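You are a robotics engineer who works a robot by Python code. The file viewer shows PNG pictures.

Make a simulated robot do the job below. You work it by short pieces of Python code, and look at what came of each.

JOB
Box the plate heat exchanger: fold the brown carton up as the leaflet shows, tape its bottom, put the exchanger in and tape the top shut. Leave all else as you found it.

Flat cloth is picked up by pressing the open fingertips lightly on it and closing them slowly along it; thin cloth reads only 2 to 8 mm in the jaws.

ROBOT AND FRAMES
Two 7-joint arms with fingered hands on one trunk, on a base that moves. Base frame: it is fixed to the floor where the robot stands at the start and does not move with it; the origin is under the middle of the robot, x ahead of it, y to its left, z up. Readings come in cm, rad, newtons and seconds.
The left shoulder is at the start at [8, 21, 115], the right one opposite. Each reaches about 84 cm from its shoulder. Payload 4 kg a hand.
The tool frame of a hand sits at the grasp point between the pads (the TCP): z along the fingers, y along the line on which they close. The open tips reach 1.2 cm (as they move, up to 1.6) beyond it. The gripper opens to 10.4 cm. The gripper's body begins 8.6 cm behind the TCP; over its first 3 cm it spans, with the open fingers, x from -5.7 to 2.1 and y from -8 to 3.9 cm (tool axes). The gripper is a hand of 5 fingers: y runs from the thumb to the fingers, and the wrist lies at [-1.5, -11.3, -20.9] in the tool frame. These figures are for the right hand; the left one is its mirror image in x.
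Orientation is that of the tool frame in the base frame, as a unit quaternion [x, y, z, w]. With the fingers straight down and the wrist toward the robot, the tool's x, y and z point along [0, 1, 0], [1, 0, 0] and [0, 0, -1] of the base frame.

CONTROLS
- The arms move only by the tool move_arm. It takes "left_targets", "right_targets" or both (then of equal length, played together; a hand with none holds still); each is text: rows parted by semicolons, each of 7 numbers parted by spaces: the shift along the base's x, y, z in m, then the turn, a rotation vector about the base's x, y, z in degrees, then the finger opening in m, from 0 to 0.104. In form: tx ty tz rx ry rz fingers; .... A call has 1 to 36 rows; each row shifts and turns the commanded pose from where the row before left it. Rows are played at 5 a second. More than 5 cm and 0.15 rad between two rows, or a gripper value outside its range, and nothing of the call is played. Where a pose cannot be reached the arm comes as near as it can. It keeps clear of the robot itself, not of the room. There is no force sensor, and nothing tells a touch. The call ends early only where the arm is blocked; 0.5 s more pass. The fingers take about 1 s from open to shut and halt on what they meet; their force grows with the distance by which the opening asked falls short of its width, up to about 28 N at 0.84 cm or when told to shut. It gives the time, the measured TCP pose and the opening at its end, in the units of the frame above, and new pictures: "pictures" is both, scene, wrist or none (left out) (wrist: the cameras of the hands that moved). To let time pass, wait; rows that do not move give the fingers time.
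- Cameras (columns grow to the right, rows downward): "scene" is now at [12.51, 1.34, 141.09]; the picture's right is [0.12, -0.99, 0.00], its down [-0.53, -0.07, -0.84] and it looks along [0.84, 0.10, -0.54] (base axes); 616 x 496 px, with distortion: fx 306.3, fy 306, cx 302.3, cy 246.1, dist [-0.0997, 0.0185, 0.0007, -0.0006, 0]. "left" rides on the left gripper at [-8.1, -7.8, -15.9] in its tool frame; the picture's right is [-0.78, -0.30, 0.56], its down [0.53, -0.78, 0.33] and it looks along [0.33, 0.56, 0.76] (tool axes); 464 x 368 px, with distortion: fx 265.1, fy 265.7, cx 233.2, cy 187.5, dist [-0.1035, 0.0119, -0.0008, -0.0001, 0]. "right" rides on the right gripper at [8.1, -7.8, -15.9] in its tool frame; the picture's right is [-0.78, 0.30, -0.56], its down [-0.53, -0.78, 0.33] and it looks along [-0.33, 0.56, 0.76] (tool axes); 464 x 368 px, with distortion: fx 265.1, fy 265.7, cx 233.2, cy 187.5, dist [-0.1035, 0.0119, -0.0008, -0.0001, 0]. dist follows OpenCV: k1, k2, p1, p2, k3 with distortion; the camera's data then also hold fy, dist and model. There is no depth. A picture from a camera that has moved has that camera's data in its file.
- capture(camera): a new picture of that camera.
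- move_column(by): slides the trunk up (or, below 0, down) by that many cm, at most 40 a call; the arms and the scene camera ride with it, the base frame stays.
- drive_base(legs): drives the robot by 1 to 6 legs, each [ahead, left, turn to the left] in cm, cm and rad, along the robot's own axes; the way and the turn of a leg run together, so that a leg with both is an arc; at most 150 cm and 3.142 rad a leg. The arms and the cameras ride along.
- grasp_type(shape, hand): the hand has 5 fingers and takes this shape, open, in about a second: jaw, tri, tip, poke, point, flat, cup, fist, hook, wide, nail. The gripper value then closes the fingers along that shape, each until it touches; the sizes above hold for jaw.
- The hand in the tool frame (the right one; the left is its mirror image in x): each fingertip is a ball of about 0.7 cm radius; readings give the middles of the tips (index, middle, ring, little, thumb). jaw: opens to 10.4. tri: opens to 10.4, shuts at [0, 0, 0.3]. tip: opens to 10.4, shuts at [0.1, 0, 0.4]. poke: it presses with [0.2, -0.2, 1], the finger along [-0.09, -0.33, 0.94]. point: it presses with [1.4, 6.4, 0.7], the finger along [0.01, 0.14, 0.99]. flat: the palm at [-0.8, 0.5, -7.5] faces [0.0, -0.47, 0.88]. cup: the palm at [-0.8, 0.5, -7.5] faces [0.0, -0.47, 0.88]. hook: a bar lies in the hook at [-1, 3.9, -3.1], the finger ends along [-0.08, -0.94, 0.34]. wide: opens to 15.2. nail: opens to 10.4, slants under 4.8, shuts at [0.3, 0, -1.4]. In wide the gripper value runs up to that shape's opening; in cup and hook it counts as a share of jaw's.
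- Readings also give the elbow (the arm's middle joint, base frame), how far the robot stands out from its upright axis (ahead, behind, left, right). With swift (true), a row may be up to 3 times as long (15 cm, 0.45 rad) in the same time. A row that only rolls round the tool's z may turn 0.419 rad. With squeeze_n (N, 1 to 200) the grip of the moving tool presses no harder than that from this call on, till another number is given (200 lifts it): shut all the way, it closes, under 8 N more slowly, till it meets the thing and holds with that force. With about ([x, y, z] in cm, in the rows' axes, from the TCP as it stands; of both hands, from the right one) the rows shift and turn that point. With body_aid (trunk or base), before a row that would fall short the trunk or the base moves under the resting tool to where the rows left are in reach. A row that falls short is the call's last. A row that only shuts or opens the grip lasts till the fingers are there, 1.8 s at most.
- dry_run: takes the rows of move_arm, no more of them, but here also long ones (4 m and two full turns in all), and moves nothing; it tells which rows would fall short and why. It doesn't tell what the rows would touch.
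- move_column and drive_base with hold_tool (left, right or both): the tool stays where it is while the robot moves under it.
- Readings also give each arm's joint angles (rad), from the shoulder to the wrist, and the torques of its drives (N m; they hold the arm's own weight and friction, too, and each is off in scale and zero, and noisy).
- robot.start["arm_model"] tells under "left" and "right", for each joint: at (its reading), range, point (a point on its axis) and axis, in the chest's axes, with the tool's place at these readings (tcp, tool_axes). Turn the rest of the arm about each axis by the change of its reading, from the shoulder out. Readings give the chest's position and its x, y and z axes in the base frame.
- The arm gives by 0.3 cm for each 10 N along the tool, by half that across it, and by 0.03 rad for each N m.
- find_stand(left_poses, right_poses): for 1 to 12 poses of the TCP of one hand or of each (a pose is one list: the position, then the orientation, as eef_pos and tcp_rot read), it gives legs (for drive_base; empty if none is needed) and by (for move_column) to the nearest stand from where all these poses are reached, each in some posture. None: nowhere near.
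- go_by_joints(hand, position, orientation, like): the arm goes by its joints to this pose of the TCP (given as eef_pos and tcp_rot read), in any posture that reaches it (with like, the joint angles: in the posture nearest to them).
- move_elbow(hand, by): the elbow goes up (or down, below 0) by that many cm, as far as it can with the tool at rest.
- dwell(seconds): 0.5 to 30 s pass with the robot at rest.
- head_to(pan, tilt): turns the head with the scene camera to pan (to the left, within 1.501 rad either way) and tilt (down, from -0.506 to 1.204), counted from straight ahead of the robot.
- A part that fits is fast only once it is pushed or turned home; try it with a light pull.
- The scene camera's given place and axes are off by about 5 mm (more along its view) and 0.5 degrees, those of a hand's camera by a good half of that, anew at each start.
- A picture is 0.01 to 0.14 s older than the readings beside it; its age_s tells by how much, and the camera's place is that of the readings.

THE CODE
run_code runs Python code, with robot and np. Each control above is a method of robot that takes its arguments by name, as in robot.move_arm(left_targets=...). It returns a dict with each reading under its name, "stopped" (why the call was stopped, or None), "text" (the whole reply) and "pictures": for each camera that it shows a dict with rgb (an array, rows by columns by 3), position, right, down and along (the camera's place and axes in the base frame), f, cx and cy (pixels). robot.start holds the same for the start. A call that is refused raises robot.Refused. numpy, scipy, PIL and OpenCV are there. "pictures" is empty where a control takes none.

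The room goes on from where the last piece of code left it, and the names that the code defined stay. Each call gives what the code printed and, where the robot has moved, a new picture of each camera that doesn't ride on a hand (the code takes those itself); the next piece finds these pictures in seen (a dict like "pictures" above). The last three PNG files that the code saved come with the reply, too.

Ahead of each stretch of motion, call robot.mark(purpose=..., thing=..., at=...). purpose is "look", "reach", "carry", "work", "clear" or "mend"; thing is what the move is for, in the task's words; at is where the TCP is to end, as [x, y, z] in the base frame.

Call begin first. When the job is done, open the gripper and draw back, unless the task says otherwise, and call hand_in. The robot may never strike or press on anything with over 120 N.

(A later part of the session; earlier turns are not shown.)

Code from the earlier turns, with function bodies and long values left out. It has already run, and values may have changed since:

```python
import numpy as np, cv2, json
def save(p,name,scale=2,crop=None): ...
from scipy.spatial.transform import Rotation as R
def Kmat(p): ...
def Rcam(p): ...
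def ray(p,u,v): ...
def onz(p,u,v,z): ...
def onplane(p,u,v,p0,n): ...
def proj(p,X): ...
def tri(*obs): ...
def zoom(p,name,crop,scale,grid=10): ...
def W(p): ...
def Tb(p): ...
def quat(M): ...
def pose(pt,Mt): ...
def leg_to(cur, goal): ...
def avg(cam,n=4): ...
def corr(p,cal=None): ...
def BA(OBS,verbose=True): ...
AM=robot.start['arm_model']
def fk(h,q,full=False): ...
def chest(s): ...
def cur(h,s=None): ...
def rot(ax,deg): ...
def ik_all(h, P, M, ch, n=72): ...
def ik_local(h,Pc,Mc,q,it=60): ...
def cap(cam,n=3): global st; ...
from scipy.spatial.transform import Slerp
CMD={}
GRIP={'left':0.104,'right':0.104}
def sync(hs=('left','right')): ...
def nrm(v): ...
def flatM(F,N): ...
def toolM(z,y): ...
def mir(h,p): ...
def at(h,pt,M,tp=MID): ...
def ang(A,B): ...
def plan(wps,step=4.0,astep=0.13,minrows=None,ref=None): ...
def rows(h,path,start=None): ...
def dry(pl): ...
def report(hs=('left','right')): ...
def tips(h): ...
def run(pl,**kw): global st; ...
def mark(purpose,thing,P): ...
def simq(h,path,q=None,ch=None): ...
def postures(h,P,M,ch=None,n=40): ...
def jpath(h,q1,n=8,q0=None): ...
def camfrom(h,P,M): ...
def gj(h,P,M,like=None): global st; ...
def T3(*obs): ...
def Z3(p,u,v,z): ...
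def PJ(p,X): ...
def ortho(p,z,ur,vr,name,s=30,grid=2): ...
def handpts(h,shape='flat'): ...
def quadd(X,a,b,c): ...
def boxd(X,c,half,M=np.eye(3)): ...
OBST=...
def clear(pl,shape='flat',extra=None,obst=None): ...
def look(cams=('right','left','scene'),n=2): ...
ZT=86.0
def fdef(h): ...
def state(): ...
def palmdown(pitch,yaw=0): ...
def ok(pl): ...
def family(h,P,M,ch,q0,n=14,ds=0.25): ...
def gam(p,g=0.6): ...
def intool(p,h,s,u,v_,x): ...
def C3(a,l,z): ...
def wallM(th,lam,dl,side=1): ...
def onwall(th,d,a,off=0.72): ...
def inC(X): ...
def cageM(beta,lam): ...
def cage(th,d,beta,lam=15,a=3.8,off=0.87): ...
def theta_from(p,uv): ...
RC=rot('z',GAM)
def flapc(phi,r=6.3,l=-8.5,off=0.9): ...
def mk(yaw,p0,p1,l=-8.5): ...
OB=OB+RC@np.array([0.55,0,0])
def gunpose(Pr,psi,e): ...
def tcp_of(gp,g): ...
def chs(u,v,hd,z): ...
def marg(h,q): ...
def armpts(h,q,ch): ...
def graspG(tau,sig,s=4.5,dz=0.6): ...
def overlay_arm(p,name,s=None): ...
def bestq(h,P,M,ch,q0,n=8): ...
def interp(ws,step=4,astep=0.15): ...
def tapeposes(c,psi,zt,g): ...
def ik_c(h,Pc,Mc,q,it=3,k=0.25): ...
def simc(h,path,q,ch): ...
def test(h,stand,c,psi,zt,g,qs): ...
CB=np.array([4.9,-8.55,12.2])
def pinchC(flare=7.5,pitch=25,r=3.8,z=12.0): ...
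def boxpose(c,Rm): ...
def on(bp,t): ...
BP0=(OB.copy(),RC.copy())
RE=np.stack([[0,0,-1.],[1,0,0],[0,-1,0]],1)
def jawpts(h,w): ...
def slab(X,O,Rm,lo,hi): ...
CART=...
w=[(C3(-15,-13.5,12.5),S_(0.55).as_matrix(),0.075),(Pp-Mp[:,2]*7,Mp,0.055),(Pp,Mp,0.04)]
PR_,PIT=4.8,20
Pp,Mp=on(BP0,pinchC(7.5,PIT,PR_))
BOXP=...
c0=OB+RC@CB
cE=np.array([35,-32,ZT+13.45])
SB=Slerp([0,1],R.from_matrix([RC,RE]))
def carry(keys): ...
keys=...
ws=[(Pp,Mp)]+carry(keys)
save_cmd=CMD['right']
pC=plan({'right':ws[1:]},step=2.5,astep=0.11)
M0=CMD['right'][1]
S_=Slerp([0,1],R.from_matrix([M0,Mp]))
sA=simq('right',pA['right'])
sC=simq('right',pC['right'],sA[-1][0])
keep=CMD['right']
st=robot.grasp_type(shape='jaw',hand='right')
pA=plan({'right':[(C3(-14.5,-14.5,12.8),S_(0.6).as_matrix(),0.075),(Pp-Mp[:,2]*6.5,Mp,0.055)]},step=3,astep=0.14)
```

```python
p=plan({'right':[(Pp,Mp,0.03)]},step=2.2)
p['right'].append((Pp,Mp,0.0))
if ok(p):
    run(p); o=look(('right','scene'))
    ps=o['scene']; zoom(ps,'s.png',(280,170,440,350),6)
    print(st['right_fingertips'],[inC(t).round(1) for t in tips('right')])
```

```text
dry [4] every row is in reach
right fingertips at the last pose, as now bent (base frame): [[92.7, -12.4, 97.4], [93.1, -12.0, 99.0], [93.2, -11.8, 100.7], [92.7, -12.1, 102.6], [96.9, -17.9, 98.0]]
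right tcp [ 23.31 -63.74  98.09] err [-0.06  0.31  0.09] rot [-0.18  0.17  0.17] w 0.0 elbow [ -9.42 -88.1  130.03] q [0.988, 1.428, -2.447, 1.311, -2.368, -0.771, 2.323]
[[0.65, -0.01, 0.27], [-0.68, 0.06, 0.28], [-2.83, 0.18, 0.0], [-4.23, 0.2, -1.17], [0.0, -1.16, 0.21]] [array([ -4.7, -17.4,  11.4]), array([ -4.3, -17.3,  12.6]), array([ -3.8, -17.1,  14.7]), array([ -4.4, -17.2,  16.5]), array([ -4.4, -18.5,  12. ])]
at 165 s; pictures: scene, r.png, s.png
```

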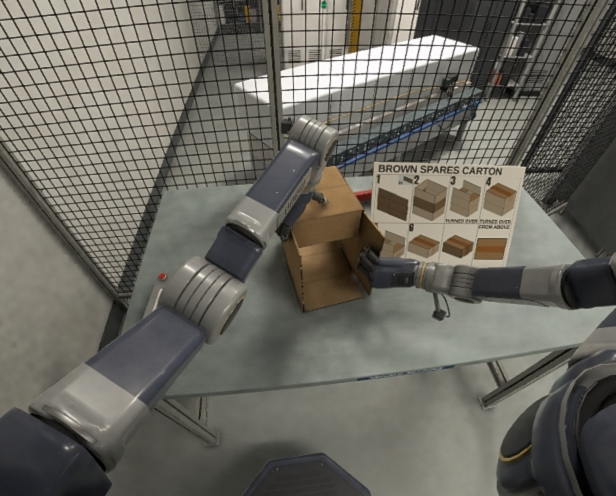

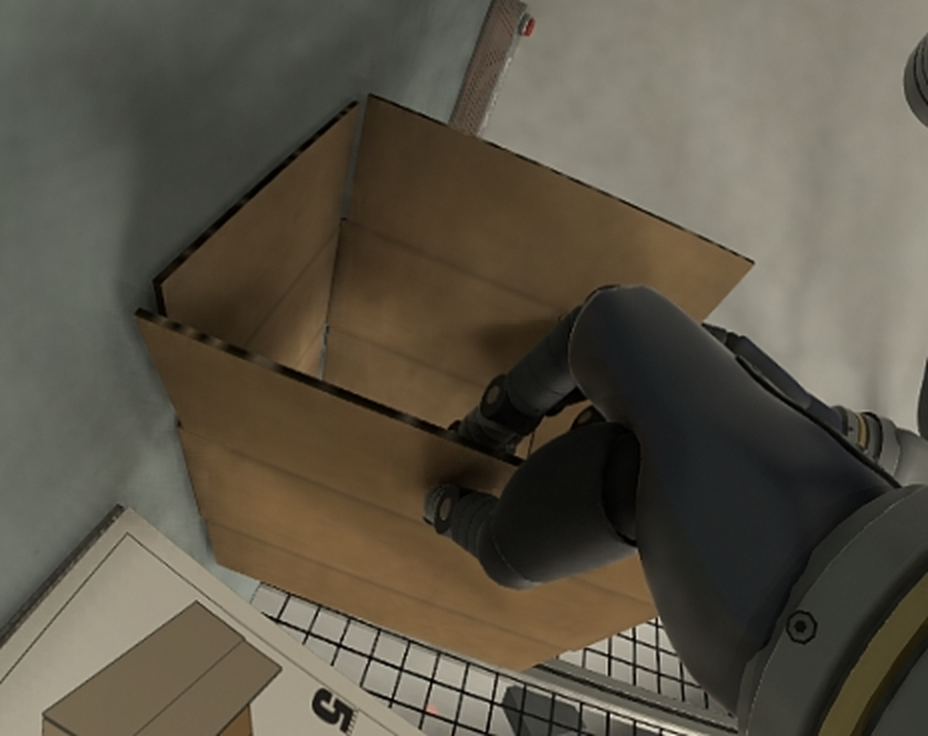

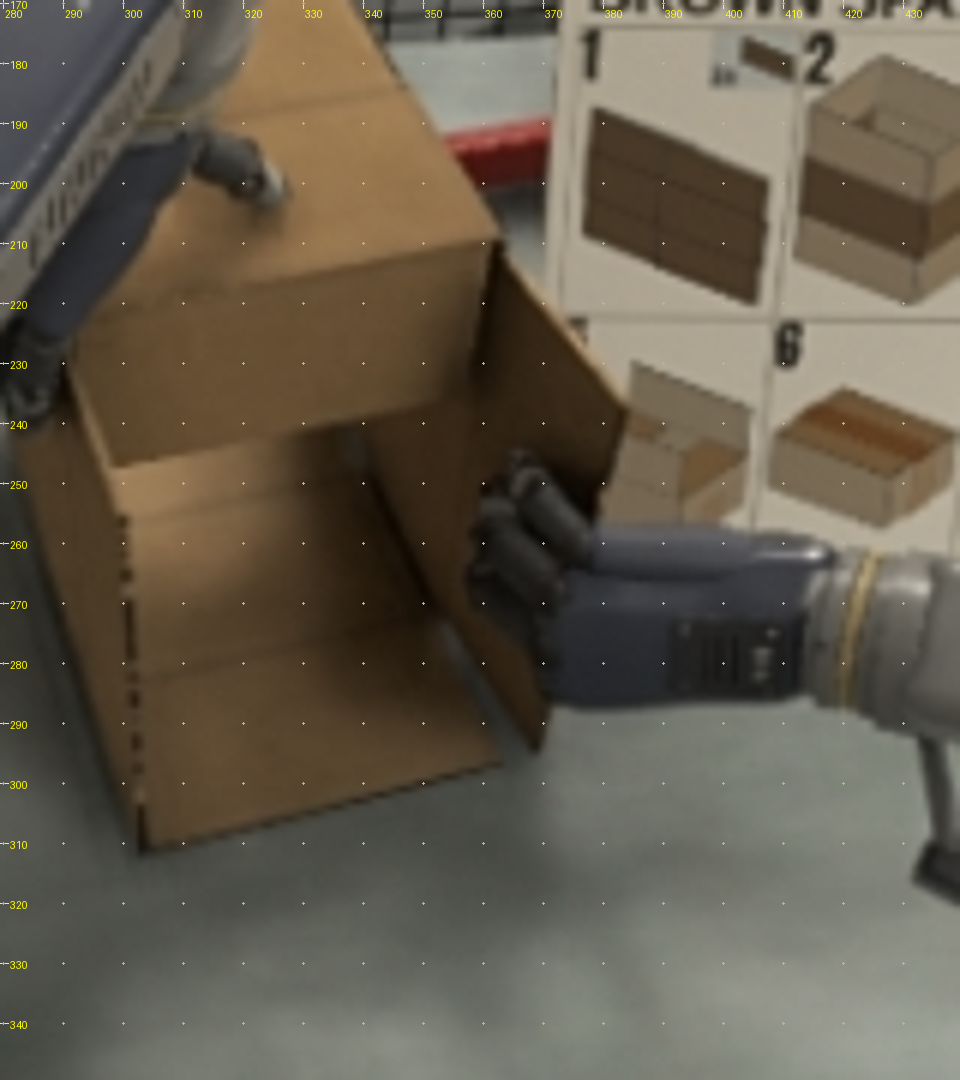

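```python
def sideM(lam,dl=0):
    la,d=np.radians(lam),np.radians(dl); F0=np.array([np.sin(la),0,-np.cos(la)]); N0=np.array([0,-1.,0])
    return flatM(F0*np.cos(d)+N0*np.sin(d),N0*np.cos(d)-F0*np.sin(d))
P0_,M0=CMD['left']; Pw,Mw=at('left',[32,-8.5,117],sideM(20,5)); S_=Slerp([0,1],R.from_matrix([M0,Mw]))
p=plan({'left':[(P0_+RC@[0,2.5,2.0],S_(0.08).as_matrix()),(P0_+RC@[0,10,6],S_(0.4).as_matrix()),(Pw,Mw)]},step=[1.8,3.5,4.5])
for x in simq('left',p['left'])[::2]: print(x[0].round(2),round(x[1],2),x[2].round(0),x[3].round(0))
if ok(p):
    mark('clear','brown carton',Pw); run(p); o=look(('right','left','scene'))
    ps=o['scene']; zoom(ps,'s.png',(260,150,440,330),6)
```

```text
[-0.41  1.24 -0.35  0.66  0.11 -1.78  2.41] 0.0 [  1. -31. 121.] [ 23. -49. 132.]
[-0.3   1.14 -0.32  0.94  0.15 -1.86  2.3 ] 0.01 [  0. -28. 119.] [ 22. -43. 134.]
[-0.14  1.05 -0.25  1.19  0.25 -1.92  2.12] 0.0 [ -0. -24. 116.] [ 21. -34. 136.]
[ 0.01  1.05 -0.16  1.27  0.37 -1.96  1.93] 0.0 [ -0. -20. 116.] [ 20. -25. 138.]
[ 0.16  1.1  -0.07  1.23  0.49 -2.    1.73] 0.0 [  0. -17. 118.] [ 21. -15. 140.]
[ 0.36  1.23 -0.06  1.04  0.68 -2.    1.55] 0.01 [  1. -11. 121.] [ 21.  -5. 142.]
dry [12] every row is in reach
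left fingertips at the last pose, as now bent (base frame): [[84.4, 36.5, 120.7], [83.0, 35.8, 120.1], [81.4, 35.6, 119.6], [79.1, 36.5, 120.1], [82.1, 30.7, 130.8]]
left tcp [ 30.26 -13.97 125.5 ] err [ 0.36  0.4  -0.24] rot [0.07 0.12 0.11] w 10.07 elbow [  0.8   -9.07 123.31] q [0.414, 1.328, 0.01, 0.866, 0.675, -2.007, 1.407]
at 170 s; pictures: scene, r.png, l.png, s.png
```

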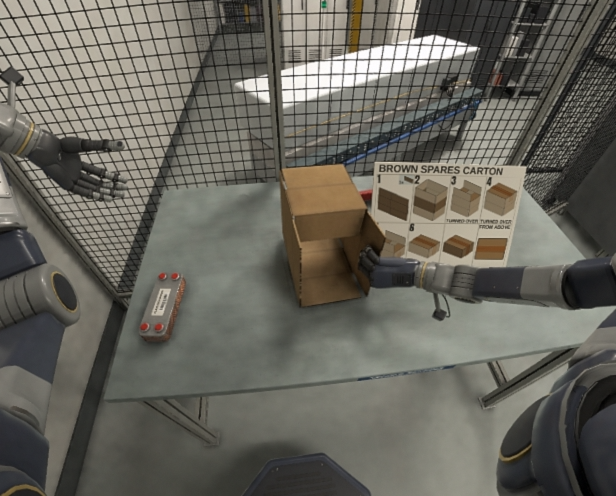

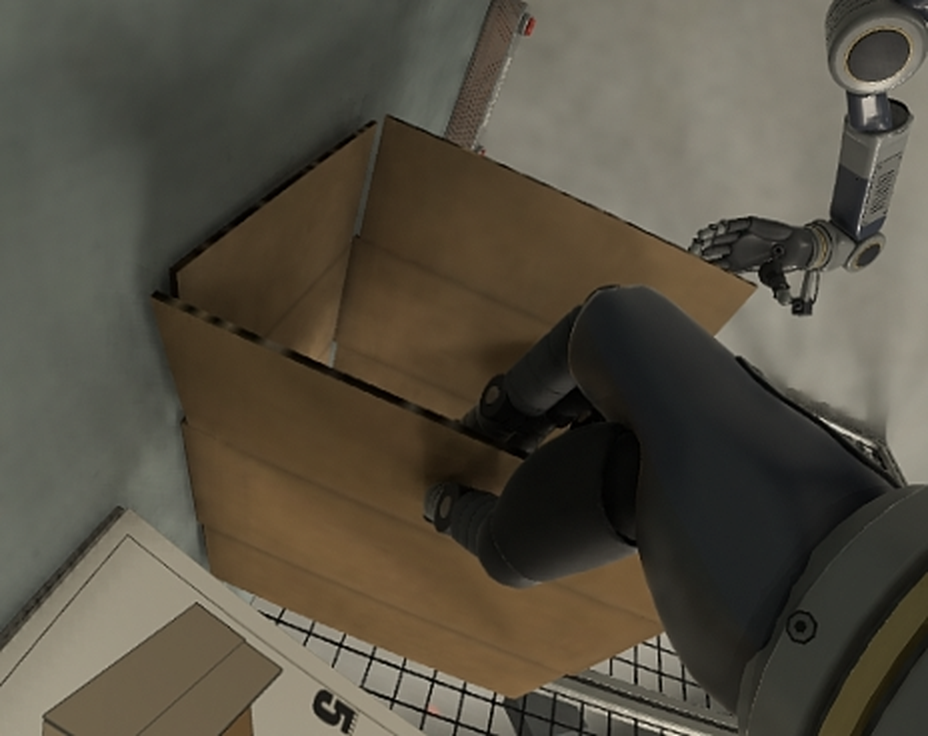

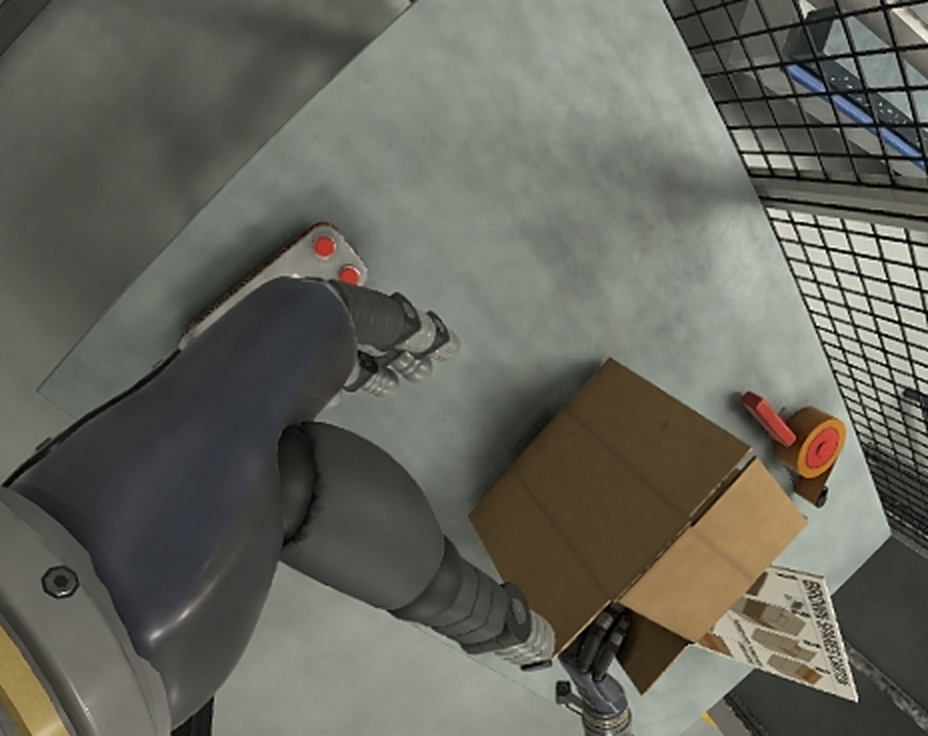

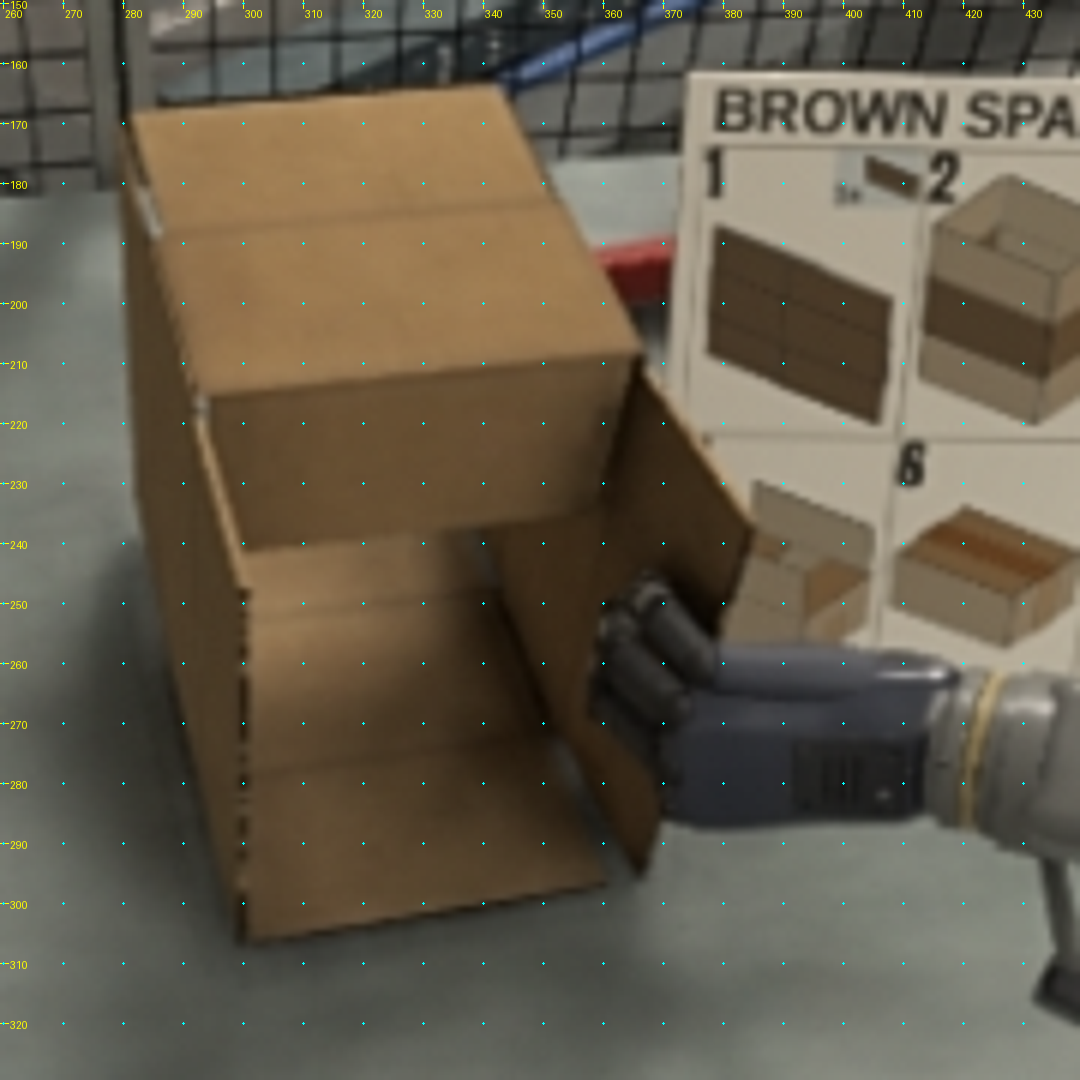

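```python
mark('reach','brown carton short flap',Pw)
st=robot.grasp_type(shape='flat',hand='left'); GRIP['left']=0.104
keys=[(c0+[-1.5,2.0,4.5],0.03,7.5),(c0+[-3,8,11],0.25,10),(np.array([30,-39,110.5]),0.6,17),(np.array([34,-33.5,108.]),0.9,21),(cE+[0,0,5],1.0,22)]
ws=carry(keys); pC=plan({'right':ws},step=2.5,astep=0.11)
n1=7
if ok(pC):
    mark('carry','brown carton',ws[-1][0]); run({'right':pC['right'][:n1]}); o=look(('right','left','scene'))
    print(st['right_fingertips'])
```

```text
dry [23] right hand would fall short: row 16, 17, 18, 19, 20, 21, 22, 23 (row 16: joint 5, 7 at its end (1 is at the shoulder); short by 1.8 cm and 0.105 rad; another posture of the arm reaches the last pose; with body_aid the robot looks for a place from which the rows are in reach)
right fingertips at the last pose, as now bent (base frame): [[84.1, 16.1, 113.8], [84.8, 14.6, 113.4], [85.6, 13.1, 113.1], [86.0, 11.2, 113.8], [83.2, 15.1, 113.3]]
at 171 s; pictures: scene
```

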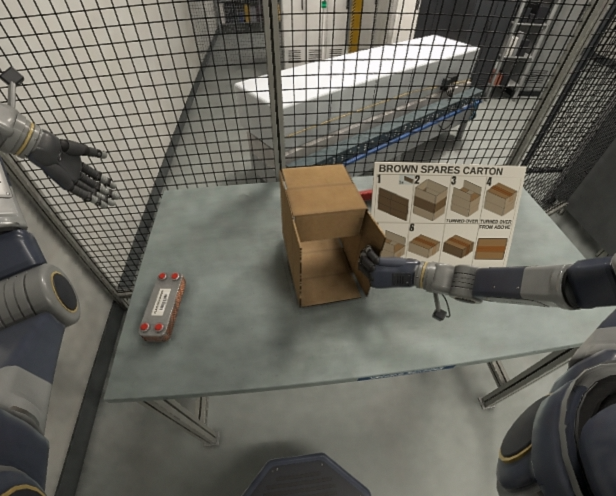

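```python
def evalkeys(keys,show=True):
    ws=carry(keys); pC=plan({'right':ws},step=2.5,astep=0.11); s=simq('right',pC['right'])
    cl={k:99 for k in OBST}
    for (c,t,fl),(c1,t1,fl1) in zip([(c0,0,7.5)]+keys[:-1],keys):
        for a in (0.5,1):
            O,Rm=boxpose(c+(c1-c)*a,SB(t+(t1-t)*a).as_matrix()); X=O+BOXP@Rm.T
            for k,f in OBST.items(): cl[k]=min(cl[k],round(float(f(X).min()),1))
    print('min|q6|',min(abs(x[0][5]) for x in s).round(2),'end',s[-1][0].round(2),cl)
    return pC,ok(pC)
V=[[(c0+[-1.0,2.0,4],0.03,7.5),(c0+[-1,8,9.5],0.25,10),(np.array([32,-38,108.5]),0.6,17),(np.array([34.5,-33,107.]),0.9,21),(cE+[0,0,4.5],1.0,22)],
   [(c0+[0,2.0,4],0.04,7.5),(c0+[2,7,9.5],0.27,10),(np.array([36,-39,108.5]),0.6,17),(np.array([35.5,-33.5,107.]),0.9,21),(cE+[0,0,4.5],1.0,22)],
   [(c0+[0,3.0,4],0.02,7.5),(c0+[2,13,9.0],0.2,10),(np.array([36,-34,108.5]),0.6,17),(np.array([35.5,-32.5,107.]),0.9,21),(cE+[0,0,4.5],1.0,22)],
   [(c0+[-2,2.0,4],0.06,7.5),(c0+[-6,4,10],0.35,12),(np.array([27,-44,108.5]),0.65,17),(np.array([32,-36,107.]),0.9,21),(cE+[0,0,4.5],1.0,22)]]
for k in V: evalkeys(k)
```

```text
min|q6| 0.13 end [-0.88  0.56  0.69  1.6  -2.86  0.91  3.  ] {'leaflet': 7.0, 'exch': 4.7, 'table': 1.6}
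dry [22] every row is in reach
right fingertips at the last pose, as now bent (base frame): [[84.1, 16.1, 113.3], [84.9, 14.6, 112.9], [85.6, 13.1, 112.6], [86.0, 11.3, 113.3], [83.2, 15.1, 112.8]]
min|q6| 0.09 end [-0.88  0.56  0.69  1.6  -2.86  0.91  3.  ] {'leaflet': 7.1, 'exch': 4.7, 'table': 1.5}
dry [21] every row is in reach
right fingertips at the last pose, as now bent (base frame): [[84.1, 16.1, 113.4], [84.9, 14.6, 112.9], [85.6, 13.1, 112.6], [86.0, 11.2, 113.3], [83.2, 15.1, 112.9]]
min|q6| 0.05 end [-0.88  0.56  0.69  1.6  -2.86  0.91  3.  ] {'leaflet': 7.3, 'exch': 4.7, 'table': 1.7}
dry [25] right hand would fall short: row 16, 17, 18, 19, 20, 21, 22, 23, 24, 25 (row 16: joint 5 at its end (1 is at the shoulder); short by 0.4 cm and 0.017 rad; another posture of the arm reaches the last pose; with body_aid the robot looks for a place from which the rows are in reach)
right fingertips at the last pose, as now bent (base frame): [[84.1, 16.1, 113.3], [84.9, 14.6, 112.9], [85.6, 13.1, 112.6], [86.0, 11.2, 113.3], [83.2, 15.1, 112.8]]
min|q6| 0.04 end [-0.88  0.56  0.69  1.6  -2.86  0.91  3.  ] {'leaflet': 5.2, 'exch': 4.7, 'table': 1.2}
dry [23] every row is in reach
right fingertips at the last pose, as now bent (base frame): [[84.1, 16.1, 113.4], [84.9, 14.6, 112.9], [85.6, 13.1, 112.6], [86.0, 11.3, 113.3], [83.2, 15.1, 112.9]]
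at 171 s; pictures: scene
```

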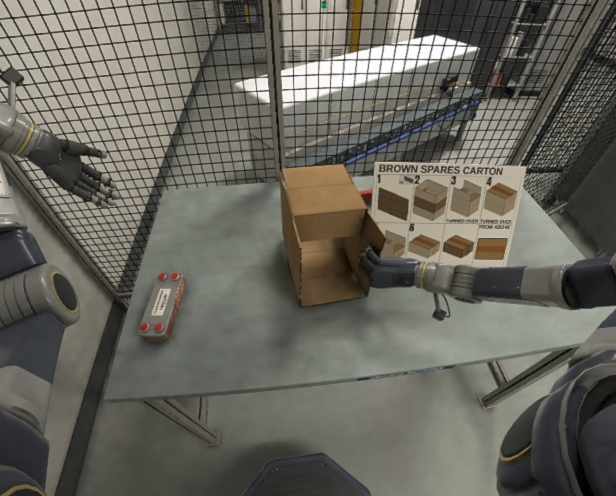

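```python
def mkkeys(x):
    K=[(c0+[-0.5,2.0,4],0.03,7.5,np.zeros(3)),(c0+[-1,8,9.5]+x[0:3]*[4,3,1.5],0.25,10,x[3:6]*15),(np.array([32,-38,108.5])+x[6:9]*[4,3,1.5],0.6,17,x[9:12]*15),(np.array([34.5,-33,107.])+x[6:9]*[1.3,1,0.5],0.9,21,x[9:12]*4),(cE+[0,0,4.5],1.0,22,np.zeros(3))]
    return [(c,R.from_rotvec(np.radians(d)).as_matrix()@SB(t).as_matrix(),fl) for c,t,fl,d in K]
def score(x):
    K=mkkeys(x); ws=[on(boxpose(c,Rm),pinchC(fl,PIT,PR_)) for c,Rm,fl in K]; pC=plan({'right':ws},step=3,astep=0.12); s=simq('right',pC['right'])
    B=interp([(c0,RC)]+[(c,Rm) for c,Rm,fl in K],3,0.15)[2:]; X=np.concatenate([boxpose(c,Rm)[0]+BOXP@Rm.T for c,Rm in B])
    cl=min(OBST['leaflet'](X).min()-5,X[:,2].min()-ZT-2.2,OBST['exch'](X).min()-4)
    m=min(abs(q[0][5]) for q in s); good=s[-1][0][5]<0
    return (min(m,0.45) if good else -m)+0.2*min(cl,0)-0.006*len(s)-0.005*(x@x),m,good,cl,pC,s,ws
rng=np.random.default_rng(1); xb=np.zeros(12); b=score(xb)
for i in range(260):
    x=xb+rng.normal(size=12)*(0.5 if i<150 else 0.2); r=score(x)
    if r[0]>b[0]: xb,b=x,r
print(xb.round(2),b[:4])
for x in b[5][::2]: print(x[0].round(2),x[2].round(0),x[3].round(0))
ws=b[6]; pC=plan({'right':ws},step=2.5,astep=0.11); ok(pC)
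```

```text
[-0.11 -1.26  0.14 -0.58  0.66  1.15  0.33 -0.93  0.58 -0.4   0.19  0.46] (np.float64(0.2967720116288154), np.float64(0.4801145594477727), np.True_, np.float64(0.7310802440332838))
[ 1.01  1.47 -2.42  1.4  -2.33 -0.71  2.32] [-10. -89. 131.] [  7. -79. 109.]
[ 0.98  1.66 -2.4   1.56 -2.26 -0.62  2.51] [ -9. -88. 137.] [  8. -77. 115.]
[ 0.85  1.97 -2.48  1.6  -2.25 -0.7   2.96] [ -8. -84. 146.] [ 10. -76. 123.]
[ 0.75  2.09 -2.57  1.68 -2.   -0.7   3.  ] [ -7. -81. 149.] [ 10. -74. 125.]
[ 0.65  2.15 -2.57  1.77 -1.67 -0.62  3.  ] [ -6. -78. 151.] [  9. -70. 126.]
[ 0.6   2.13 -2.43  1.87 -1.11 -0.48  2.68] [ -5. -78. 150.] [  7. -64. 126.]
[ 0.41  2.16 -2.44  1.92 -0.5  -0.56  2.43] [ -3. -73. 151.] [  5. -58. 127.]
[ 0.26  2.16 -2.42  1.89 -0.12 -0.63  2.38] [ -2. -70. 151.] [  5. -53. 127.]
[ 0.11  2.16 -2.42  1.81  0.19 -0.67  2.4 ] [ -1. -67. 151.] [  5. -48. 128.]
[-0.01  2.14 -2.41  1.7   0.47 -0.71  2.42] [ -0. -64. 150.] [  6. -44. 128.]
[-0.09  2.03 -2.39  1.58  0.63 -0.78  2.48] [  1. -62. 147.] [  7. -40. 127.]
dry [25] right hand would fall short: row 5, 6, 7, 16, 17, 18, 19, 20, 21, 22, 23, 24, 25 (row 5: the arm would meet the robot's body; short by 2.1 cm and 0.087 rad; another posture of the arm reaches the last pose; with body_aid the robot looks for a place from which the rows are in reach)
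right fingertips at the last pose, as now bent (base frame): [[84.1, 16.1, 113.3], [84.9, 14.6, 112.9], [85.6, 13.1, 112.6], [86.0, 11.2, 113.3], [83.2, 15.1, 112.8]]
at 171 s; pictures: scene
```

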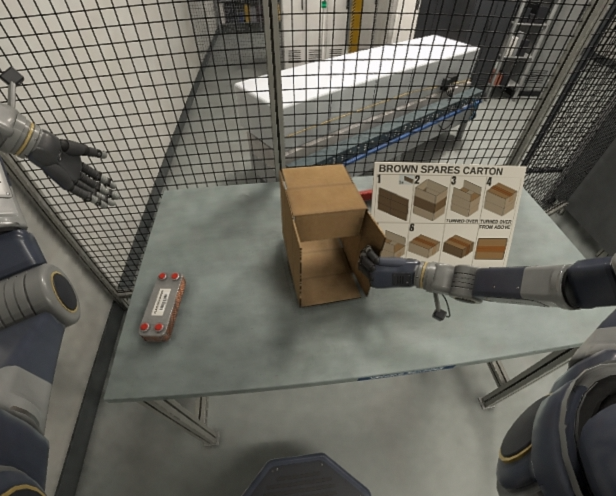

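```python
def toolconst(h):
    P,M,pts,axs=fk(h,np.array(AM[h]['at']),True); return M.T@(pts[5]-P),M.T@axs[6]
WT,HT=toolconst('right'); print(WT,HT)
SH=chest(st)[0]+chest(st)[1]@[7.73,-21.19,0]
def bend(P,M,ze):
    w=P+M@WT; d=w-SH; L=np.linalg.norm(d); d/=L; r=np.sqrt(max(30.1**2-L*L/4,1e-3)); c=(w+SH)/2
    e1=nrm(np.cross(d,[0,0,1.])); e2=np.cross(e1,d); s=np.clip((ze-c[2])/(r*e2[2]),-1,1); E=c+r*(s*e2+np.sqrt(1-s*s)*e1)
    f=nrm(w-E); n=nrm(np.cross(E-SH,f)); m=np.cross(n,f); hh=M@HT; return np.array([hh@m,hh@n])
print(bend(*CMD['right'],130),bend(*ws[-1],127))
def score(x):
    K=mkkeys(x); ws=[on(boxpose(c,Rm),pinchC(fl,PIT,PR_)) for c,Rm,fl in K]; I=interp([CMD['right']]+ws,3,0.1)
    B=interp([(c0,RC)]+[(c,Rm) for c,Rm,fl in K],3,0.15)[2:]; X=np.concatenate([boxpose(c,Rm)[0]+BOXP@Rm.T for c,Rm in B])
    cl=min(OBST['leaflet'](X).min()-5,X[:,2].min()-ZT-2.2,OBST['exch'](X).min()-4)
    b=np.array([bend(P,M,128) for P,M in I]); an=np.unwrap(np.arctan2(b[:,1],b[:,0])); m=np.linalg.norm(b,axis=1).min()
    good=(an[-1]-an[0])*SGN>0
    return (min(m,0.35) if good else -m)+0.2*min(cl,0)-0.004*len(I)-0.005*(x@x),m,good,cl,an[-1]-an[0],ws
for SGN in (1,-1):
    rng=np.random.default_rng(1); xb=np.zeros(12); b=score(xb); print('start',b[:5])
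    for i in range(500):
        x=xb+rng.normal(size=12)*(0.5 if i<250 else 0.2); r=score(x)
        if r[0]>b[0]: xb,b=x,r
    print(SGN,xb.round(2),b[:5]); pC=plan({'right':b[5]},step=2.5,astep=0.11)
    for x in simq('right',pC['right'])[::3]: print(x[0].round(2),x[2].round(0),x[3].round(0))
    ok(pC); globals()['res%d'%(SGN+1)]=(xb,b,pC)
```

```text
[ -1.5  -11.34 -20.93] [0.  0.6 0.8]
[0.45 0.5 ] [-0.88 -0.3 ]
start (np.float64(0.06661787774066685), np.float64(0.16261787774066686), np.True_, np.float64(0.060574124363799164), np.float64(2.9407433232306723))
1 [ 0.03 -0.2   0.11  0.15 -0.44 -0.35 -0.34  0.1   0.27 -0.05 -0.03 -0.51] (np.float64(0.2537610970341641), np.float64(0.35752385282675586), np.True_, np.float64(0.4169875358412467), np.float64(2.9407433232306723))
[ 1.01  1.48 -2.42  1.4  -2.33 -0.71  2.33] [-10. -89. 131.] [  7. -79. 109.]
[ 1.13  1.42 -2.25  1.68 -2.14 -0.44  2.21] [-13. -90. 129.] [  4. -73. 112.]
[ 1.45  0.72 -1.9   1.91 -2.07  0.22  1.78] [-24. -83. 111.] [ -0. -65. 113.]
[ 1.5   0.04 -1.74  2.03 -2.64  0.7   2.04] [-27. -64. 103.] [ -1. -57. 118.]
[ 1.52 -1.15 -1.28  2.02 -2.86  0.95  1.25] [-28. -35. 121.] [ -2. -51. 120.]
[ 1.46 -1.15 -1.33  1.94 -2.86  0.74  1.55] [-30. -36. 121.] [ -2. -47. 120.]
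[ 1.54 -1.15 -1.4   1.79 -2.86  0.62  1.8 ] [-28. -35. 121.] [  1. -44. 120.]
[ 1.64 -1.15 -1.41  1.63 -2.86  0.53  2.03] [-25. -35. 121.] [  4. -42. 118.]
dry [22] every row is in reach
right fingertips at the last pose, as now bent (base frame): [[84.1, 16.1, 113.4], [84.8, 14.6, 112.9], [85.6, 13.1, 112.6], [86.0, 11.2, 113.3], [83.2, 15.1, 112.9]]
start (np.float64(-0.25861787774066686), np.float64(0.16261787774066686), np.False_, np.float64(0.060574124363799164), np.float64(2.9407433232306723))
-1 [ 0.41  0.06 -0.11 -0.24  0.47  1.02  0.47  0.4   0.04 -0.65  0.66  1.12] (np.float64(0.2299946388612791), np.float64(0.3653003432663295), np.True_, np.float64(0.46955159982232697), np.float64(-3.342441983948914))
[ 1.01  1.47 -2.42  1.41 -2.33 -0.71  2.33] [-10. -89. 131.] [  7. -79. 109.]
[ 0.94  1.68 -2.38  1.56 -2.23 -0.61  2.59] [ -8. -87. 138.] [  9. -76. 116.]
[ 0.72  1.93 -2.49  1.56 -2.11 -0.69  3.  ] [ -5. -82. 145.] [ 12. -73. 122.]
[ 0.51  2.12 -2.57  1.7  -1.59 -0.57  3.  ] [ -4. -76. 150.] [ 11. -65. 126.]
[ 0.59  2.   -2.12  1.7  -1.4  -0.05  3.  ] [ -3. -79. 146.] [ 11. -59. 130.]
[ 0.3   2.16 -2.37  1.71 -0.39 -0.25  2.53] [ -2. -71. 151.] [ 10. -53. 130.]
[ 0.12  2.16 -2.4   1.7   0.18 -0.44  2.34] [ -1. -67. 151.] [  9. -48. 129.]
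[-0.04  2.16 -2.44  1.65  0.52 -0.6   2.38] [ -1. -63. 151.] [  7. -44. 129.]
[-0.11  2.04 -2.41  1.58  0.63 -0.77  2.51] [  1. -61. 148.] [  7. -40. 127.]
dry [25] right hand would fall short: row 6, 7, 19, 20, 21, 22, 23, 24, 25 (row 6: the arm would meet the robot's body; short by 1.8 cm and 0.087 rad; another posture of the arm reaches the last pose; with body_aid the robot looks for a place from which the rows are in reach)
right fingertips at the last pose, as now bent (base frame): [[84.1, 16.1, 113.4], [84.8, 14.6, 112.9], [85.6, 13.1, 112.6], [86.0, 11.3, 113.3], [83.2, 15.1, 112.9]]
at 171 s; pictures: scene
```

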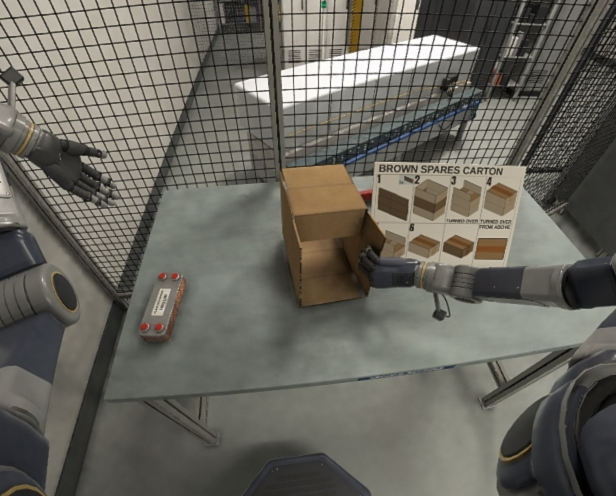

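```python
xb,b,pC=res2; ws=b[5]; n1=8
mark('carry','brown carton',ws[-1][0]); run({'right':pC['right'][:n1]}); o=look(('right','left','scene'))
print(st['right_fingertips']); ok({'right':pC['right'][n1:]})
```

```text
right tcp [ 18.57 -50.38 107.78] err [-0.04  0.18  0.17] rot [0.03 0.31 0.04] w 0.0 elbow [-25.52 -77.81 106.93] q [1.496, 0.51, -1.854, 1.976, -2.339, 0.4, 1.983]
[[0.68, 0.08, 0.43], [-1.1, -0.02, 0.33], [-2.76, 0.03, 0.03], [-4.19, 0.04, -1.19], [0.16, -1.04, 0.25]]
dry [14] right hand would fall short: row 4, 5, 6, 7, 8, 9, 10, 11, 12, 13 (row 4: joint 5 at its end (1 is at the shoulder); short by 0.6 cm and 0.035 rad; another posture of the arm reaches the last pose; with body_aid the robot looks for a place from which the rows are in reach)
right fingertips at the last pose, as now bent (base frame): [[84.1, 16.0, 113.3], [84.8, 14.5, 112.8], [85.5, 13.0, 112.6], [85.9, 11.3, 113.2], [83.3, 15.1, 112.9]]
at 174 s; pictures: scene, r.png, l.png, s.png
```

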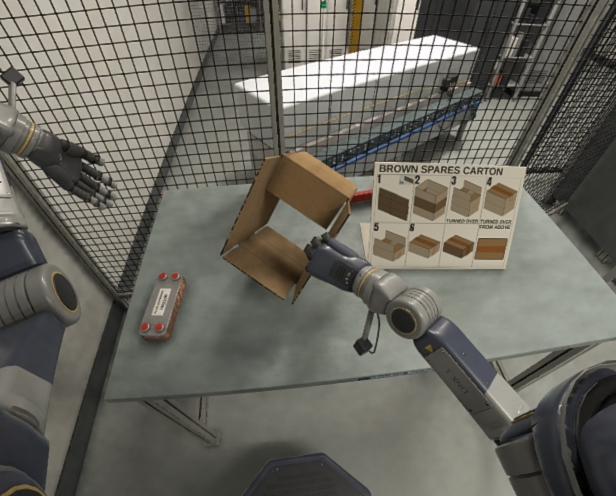

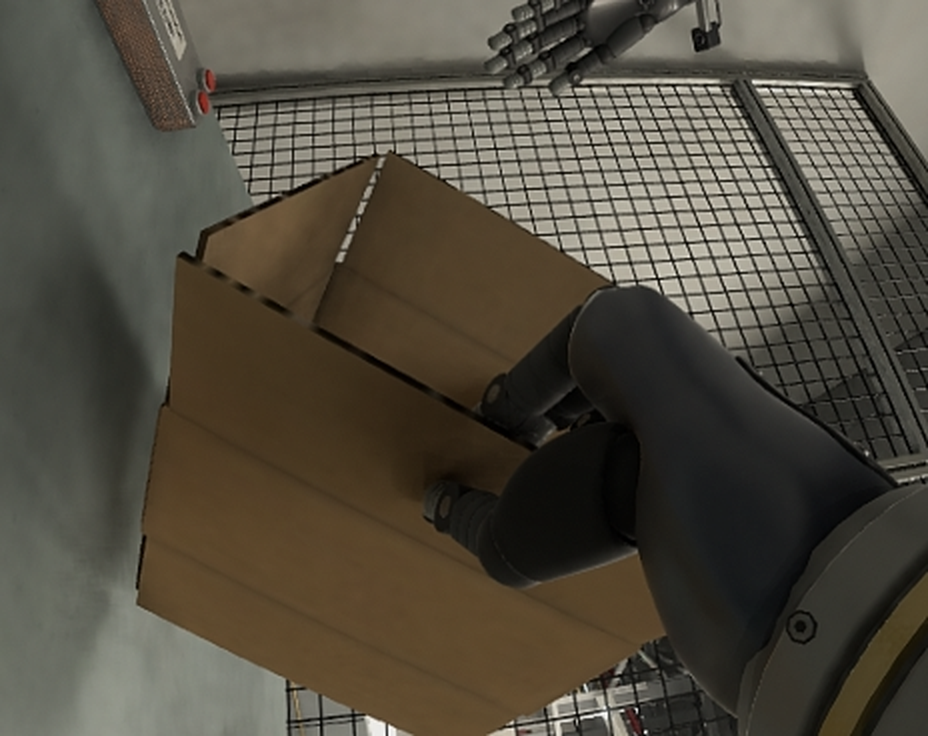

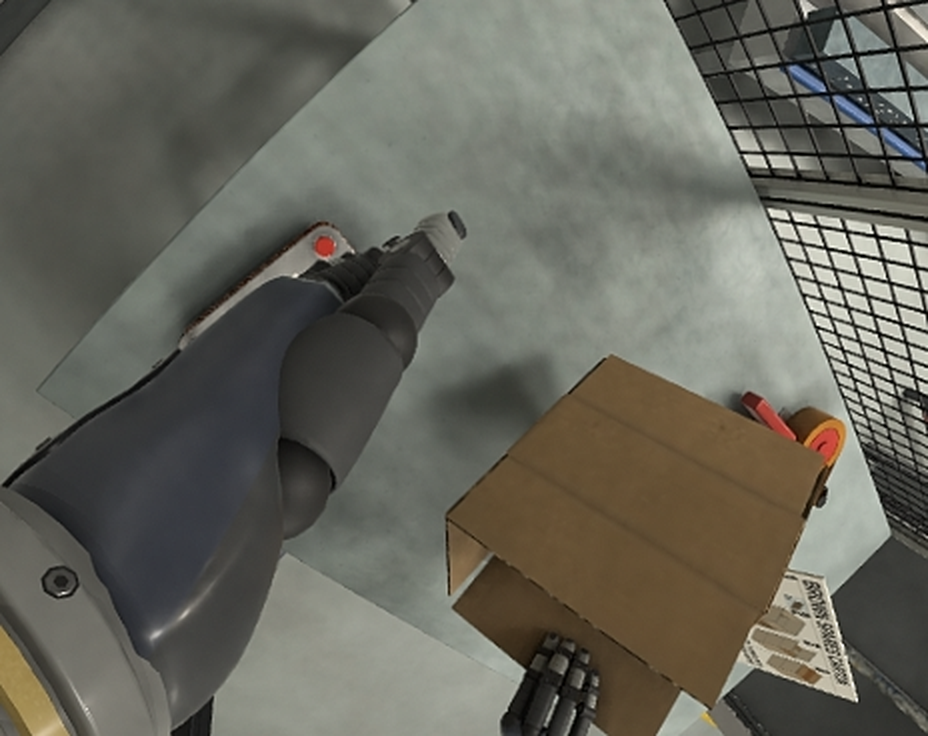

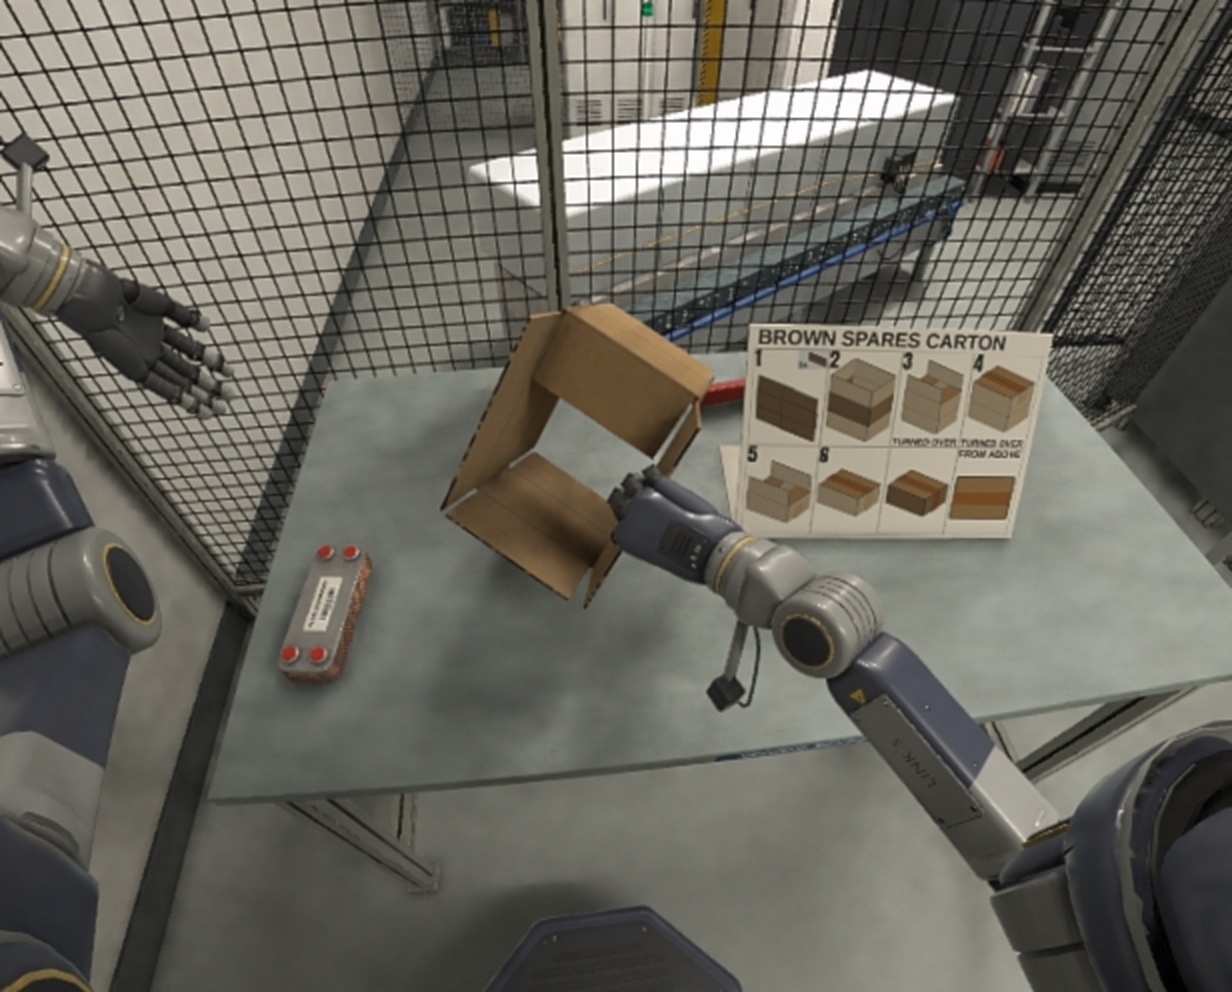

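```python
ch=chest(st); q=np.array(st['right_joint angles'])
for x,e in family('right',*CMD['right'],ch,q,n=16,ds=0.2): print(x.round(2),e.round(0))
print('goal')
L=ik_all('right',*ws[-1],ch,80); L.sort(key=lambda x:(x[5]>0,x[1]>0,x[0]))
for x in L: print(x.round(2),'%.2f'%marg('right',x),(ch[0]+ch[1]@fk('right',x,True)[2][3]).round(0))
```

```text
[ 1.8   0.16 -1.91  1.96 -2.18  0.68  1.52] [-28. -68. 103.]
[ 1.68  0.24 -1.84  1.96 -2.19  0.61  1.59] [-28. -70. 104.]
[ 1.59  0.34 -1.82  1.96 -2.21  0.53  1.7 ] [-27. -73. 105.]
[ 1.53  0.43 -1.83  1.96 -2.26  0.45  1.83] [-26. -76. 106.]
[ 1.48  0.52 -1.84  1.96 -2.33  0.39  1.98] [-25. -78. 107.]
[ 1.44  0.59 -1.86  1.96 -2.42  0.34  2.12] [-24. -80. 108.]
[ 1.41  0.64 -1.87  1.96 -2.52  0.3   2.28] [-24. -81. 109.]
[ 1.38  0.69 -1.89  1.96 -2.63  0.27  2.43] [-23. -82. 110.]
[ 1.36  0.73 -1.9   1.96 -2.75  0.25  2.58] [-22. -83. 111.]
goal
[ 1.76 -1.15 -1.78  1.58 -0.62 -0.79 -0.22] 0.00 [-22. -36. 120.]
[ 1.76 -1.15 -1.78  1.58 -0.62 -0.79 -0.22] 0.00 [-22. -36. 120.]
[ 1.76 -1.15 -1.78  1.58 -0.62 -0.8  -0.22] 0.00 [-22. -36. 120.]
[ 1.76 -1.15 -1.78  1.58 -0.62 -0.8  -0.22] 0.00 [-22. -36. 120.]
[ 1.76 -1.14 -1.79  1.58 -0.62 -0.8  -0.21] 0.01 [-22. -36. 120.]
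[ 1.78 -1.06 -1.89  1.58 -0.6  -0.85 -0.11] 0.08 [-21. -37. 118.]
[ 1.8  -1.01 -1.94  1.58 -0.59 -0.88 -0.06] 0.07 [-21. -38. 116.]
[ 1.87 -0.9  -2.1   1.58 -0.55 -0.94  0.07] 0.00 [-20. -40. 113.]
[ 1.87 -0.9  -2.1   1.58 -0.55 -0.94  0.07] 0.00 [-20. -40. 113.]
[ 1.87 -0.9  -2.1   1.58 -0.55 -0.94  0.07] 0.00 [-20. -40. 113.]
[-1.41  1.31  1.53  1.58 -0.64 -0.7  -0.41] 0.46 [-22. -34. 125.]
[-1.41  1.42  1.64  1.58 -0.64 -0.63 -0.55] 0.46 [-22. -33. 128.]
[-1.4   1.23  1.45  1.58 -0.63 -0.75 -0.32] 0.47 [-22. -35. 123.]
[-1.39  1.17  1.38  1.58 -0.63 -0.78 -0.24] 0.48 [-22. -35. 121.]
[-1.38  1.14  1.35  1.58 -0.62 -0.8  -0.21] 0.48 [-22. -36. 120.]
[-1.38  1.61  1.82  1.58 -0.58 -0.52 -0.84] 0.49 [-21. -33. 134.]
[-1.28  0.91  1.04  1.58 -0.55 -0.94  0.07] 0.59 [-20. -40. 113.]
[-1.27  0.9   1.03  1.58 -0.54 -0.95  0.08] 0.60 [-20. -40. 113.]
[-1.27  0.89  1.02  1.58 -0.54 -0.95  0.08] 0.60 [-20. -40. 113.]
[-1.2   0.82  0.89  1.58 -0.51 -0.99  0.17] 0.67 [-19. -42. 111.]
[-1.15  0.78  0.81  1.58 -0.49 -1.02  0.23] 0.71 [-18. -44. 111.]
[-1.03  2.1   2.54  1.58  0.17 -0.36 -2.3 ] 0.03 [-13. -41. 149.]
[-1.01  2.11  2.57  1.58  0.2  -0.36 -2.36] 0.00 [-13. -41. 150.]
[-0.9   0.67  0.42  1.58 -0.39 -1.1   0.44] 0.90 [-15. -49. 108.]
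[-0.83  0.65  0.32  1.58 -0.36 -1.12  0.48] 0.89 [-14. -50. 108.]
[-0.62  0.63  0.02  1.58 -0.29 -1.16  0.62] 0.85 [-12. -53. 107.]
[-0.49  0.63 -0.16  1.58 -0.25 -1.18  0.7 ] 0.83 [-11. -55. 107.]
[-0.11  2.05 -2.42  1.58  0.63 -0.77  2.51] 0.12 [  1. -61. 148.]
[-0.02  0.81 -0.87  1.58 -0.03 -1.23  1.08] 0.78 [ -4. -64. 111.]
[ 0.02  0.85 -0.95  1.58  0.01 -1.23  1.13] 0.78 [ -3. -65. 112.]
[ 0.12  1.75 -1.98  1.58  0.52 -0.97  2.11] 0.41 [  4. -68. 139.]
[ 0.12  1.   -1.18  1.58  0.11 -1.22  1.31] 0.79 [ -0. -67. 116.]
[ 0.15  1.67 -1.89  1.58  0.49 -1.01  2.03] 0.49 [  4. -69. 136.]
[ 0.16  1.64 -1.86  1.58  0.47 -1.03  1.99] 0.53 [  4. -69. 135.]
[ 1.76 -1.13 -1.8   1.58  2.52  0.81  2.94] 0.02 [-22. -36. 120.]
[ 1.77 -1.11 -1.83  1.58  2.53  0.82  2.97] 0.03 [-22. -36. 119.]
[-1.41  1.42  1.64  1.58  2.5   0.63  2.59] 0.36 [-22. -33. 128.]
[-1.39  1.16  1.37  1.58  2.52  0.79  2.92] 0.09 [-22. -36. 120.]
[-1.38  1.11  1.32  1.58  2.53  0.82  2.96] 0.04 [-22. -36. 119.]
[-1.37  1.62  1.84  1.58  2.56  0.52  2.28] 0.30 [-21. -33. 135.]
[-1.37  1.09  1.29  1.58  2.53  0.83  2.99] 0.01 [-22. -37. 118.]
[-1.37  1.08  1.28  1.58  2.54  0.84  3.  ] 0.00 [-22. -37. 118.]
[-1.27  1.86  2.11  1.58  2.78  0.4   1.76] 0.08 [-18. -35. 142.]
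[-1.24  1.91  2.18  1.58  2.86  0.38  1.61] 0.00 [-17. -36. 144.]
[-1.24  1.91  2.18  1.58  2.86  0.38  1.6 ] 0.00 [-17. -36. 144.]
[-1.24  1.91  2.18  1.58  2.86  0.38  1.6 ] 0.00 [-17. -36. 144.]
[-1.22  0.84  0.93  1.58  2.62  0.98 -2.99] 0.01 [-19. -42. 112.]
[-1.14  0.77  0.78  1.58  2.66  1.02 -2.9 ] 0.10 [-18. -44. 110.]
[-1.03  0.71  0.61  1.58  2.71  1.06 -2.8 ] 0.16 [-17. -46. 109.]
[-0.71  0.63  0.14  1.58  2.82  1.15 -2.58] 0.04 [-13. -52. 107.]
[-0.59  0.63 -0.02  1.58  2.86  1.17 -2.5 ] 0.00 [-12. -54. 107.]
[-0.58  0.63 -0.03  1.58  2.86  1.17 -2.5 ] 0.00 [-12. -54. 107.]
[-0.58  0.63 -0.04  1.58  2.86  1.17 -2.5 ] 0.00 [-11. -54. 107.]
[-0.58  0.63 -0.04  1.58  2.86  1.17 -2.5 ] 0.00 [-11. -54. 107.]
[-0.2   2.11 -2.57  1.58 -2.5   0.71 -0.51] 0.00 [ -0. -59. 150.]
[-0.05  1.99 -2.31  1.58 -2.53  0.82 -0.72] 0.17 [  2. -63. 146.]
[ 0.16  1.62 -1.83  1.58 -2.68  1.04 -1.18] 0.18 [  4. -69. 135.]
[ 0.19  1.28 -1.5   1.58 -2.85  1.16 -1.53] 0.01 [  3. -70. 124.]
[ 0.2   1.41 -1.63  1.58 -2.78  1.12 -1.4 ] 0.08 [  4. -70. 128.]
[ 0.2   1.32 -1.54  1.58 -2.83  1.15 -1.49] 0.03 [  3. -70. 125.]
[ 0.2   1.33 -1.54  1.58 -2.83  1.15 -1.48] 0.03 [  3. -70. 125.]
at 174 s; pictures: none, as the robot has not moved
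```

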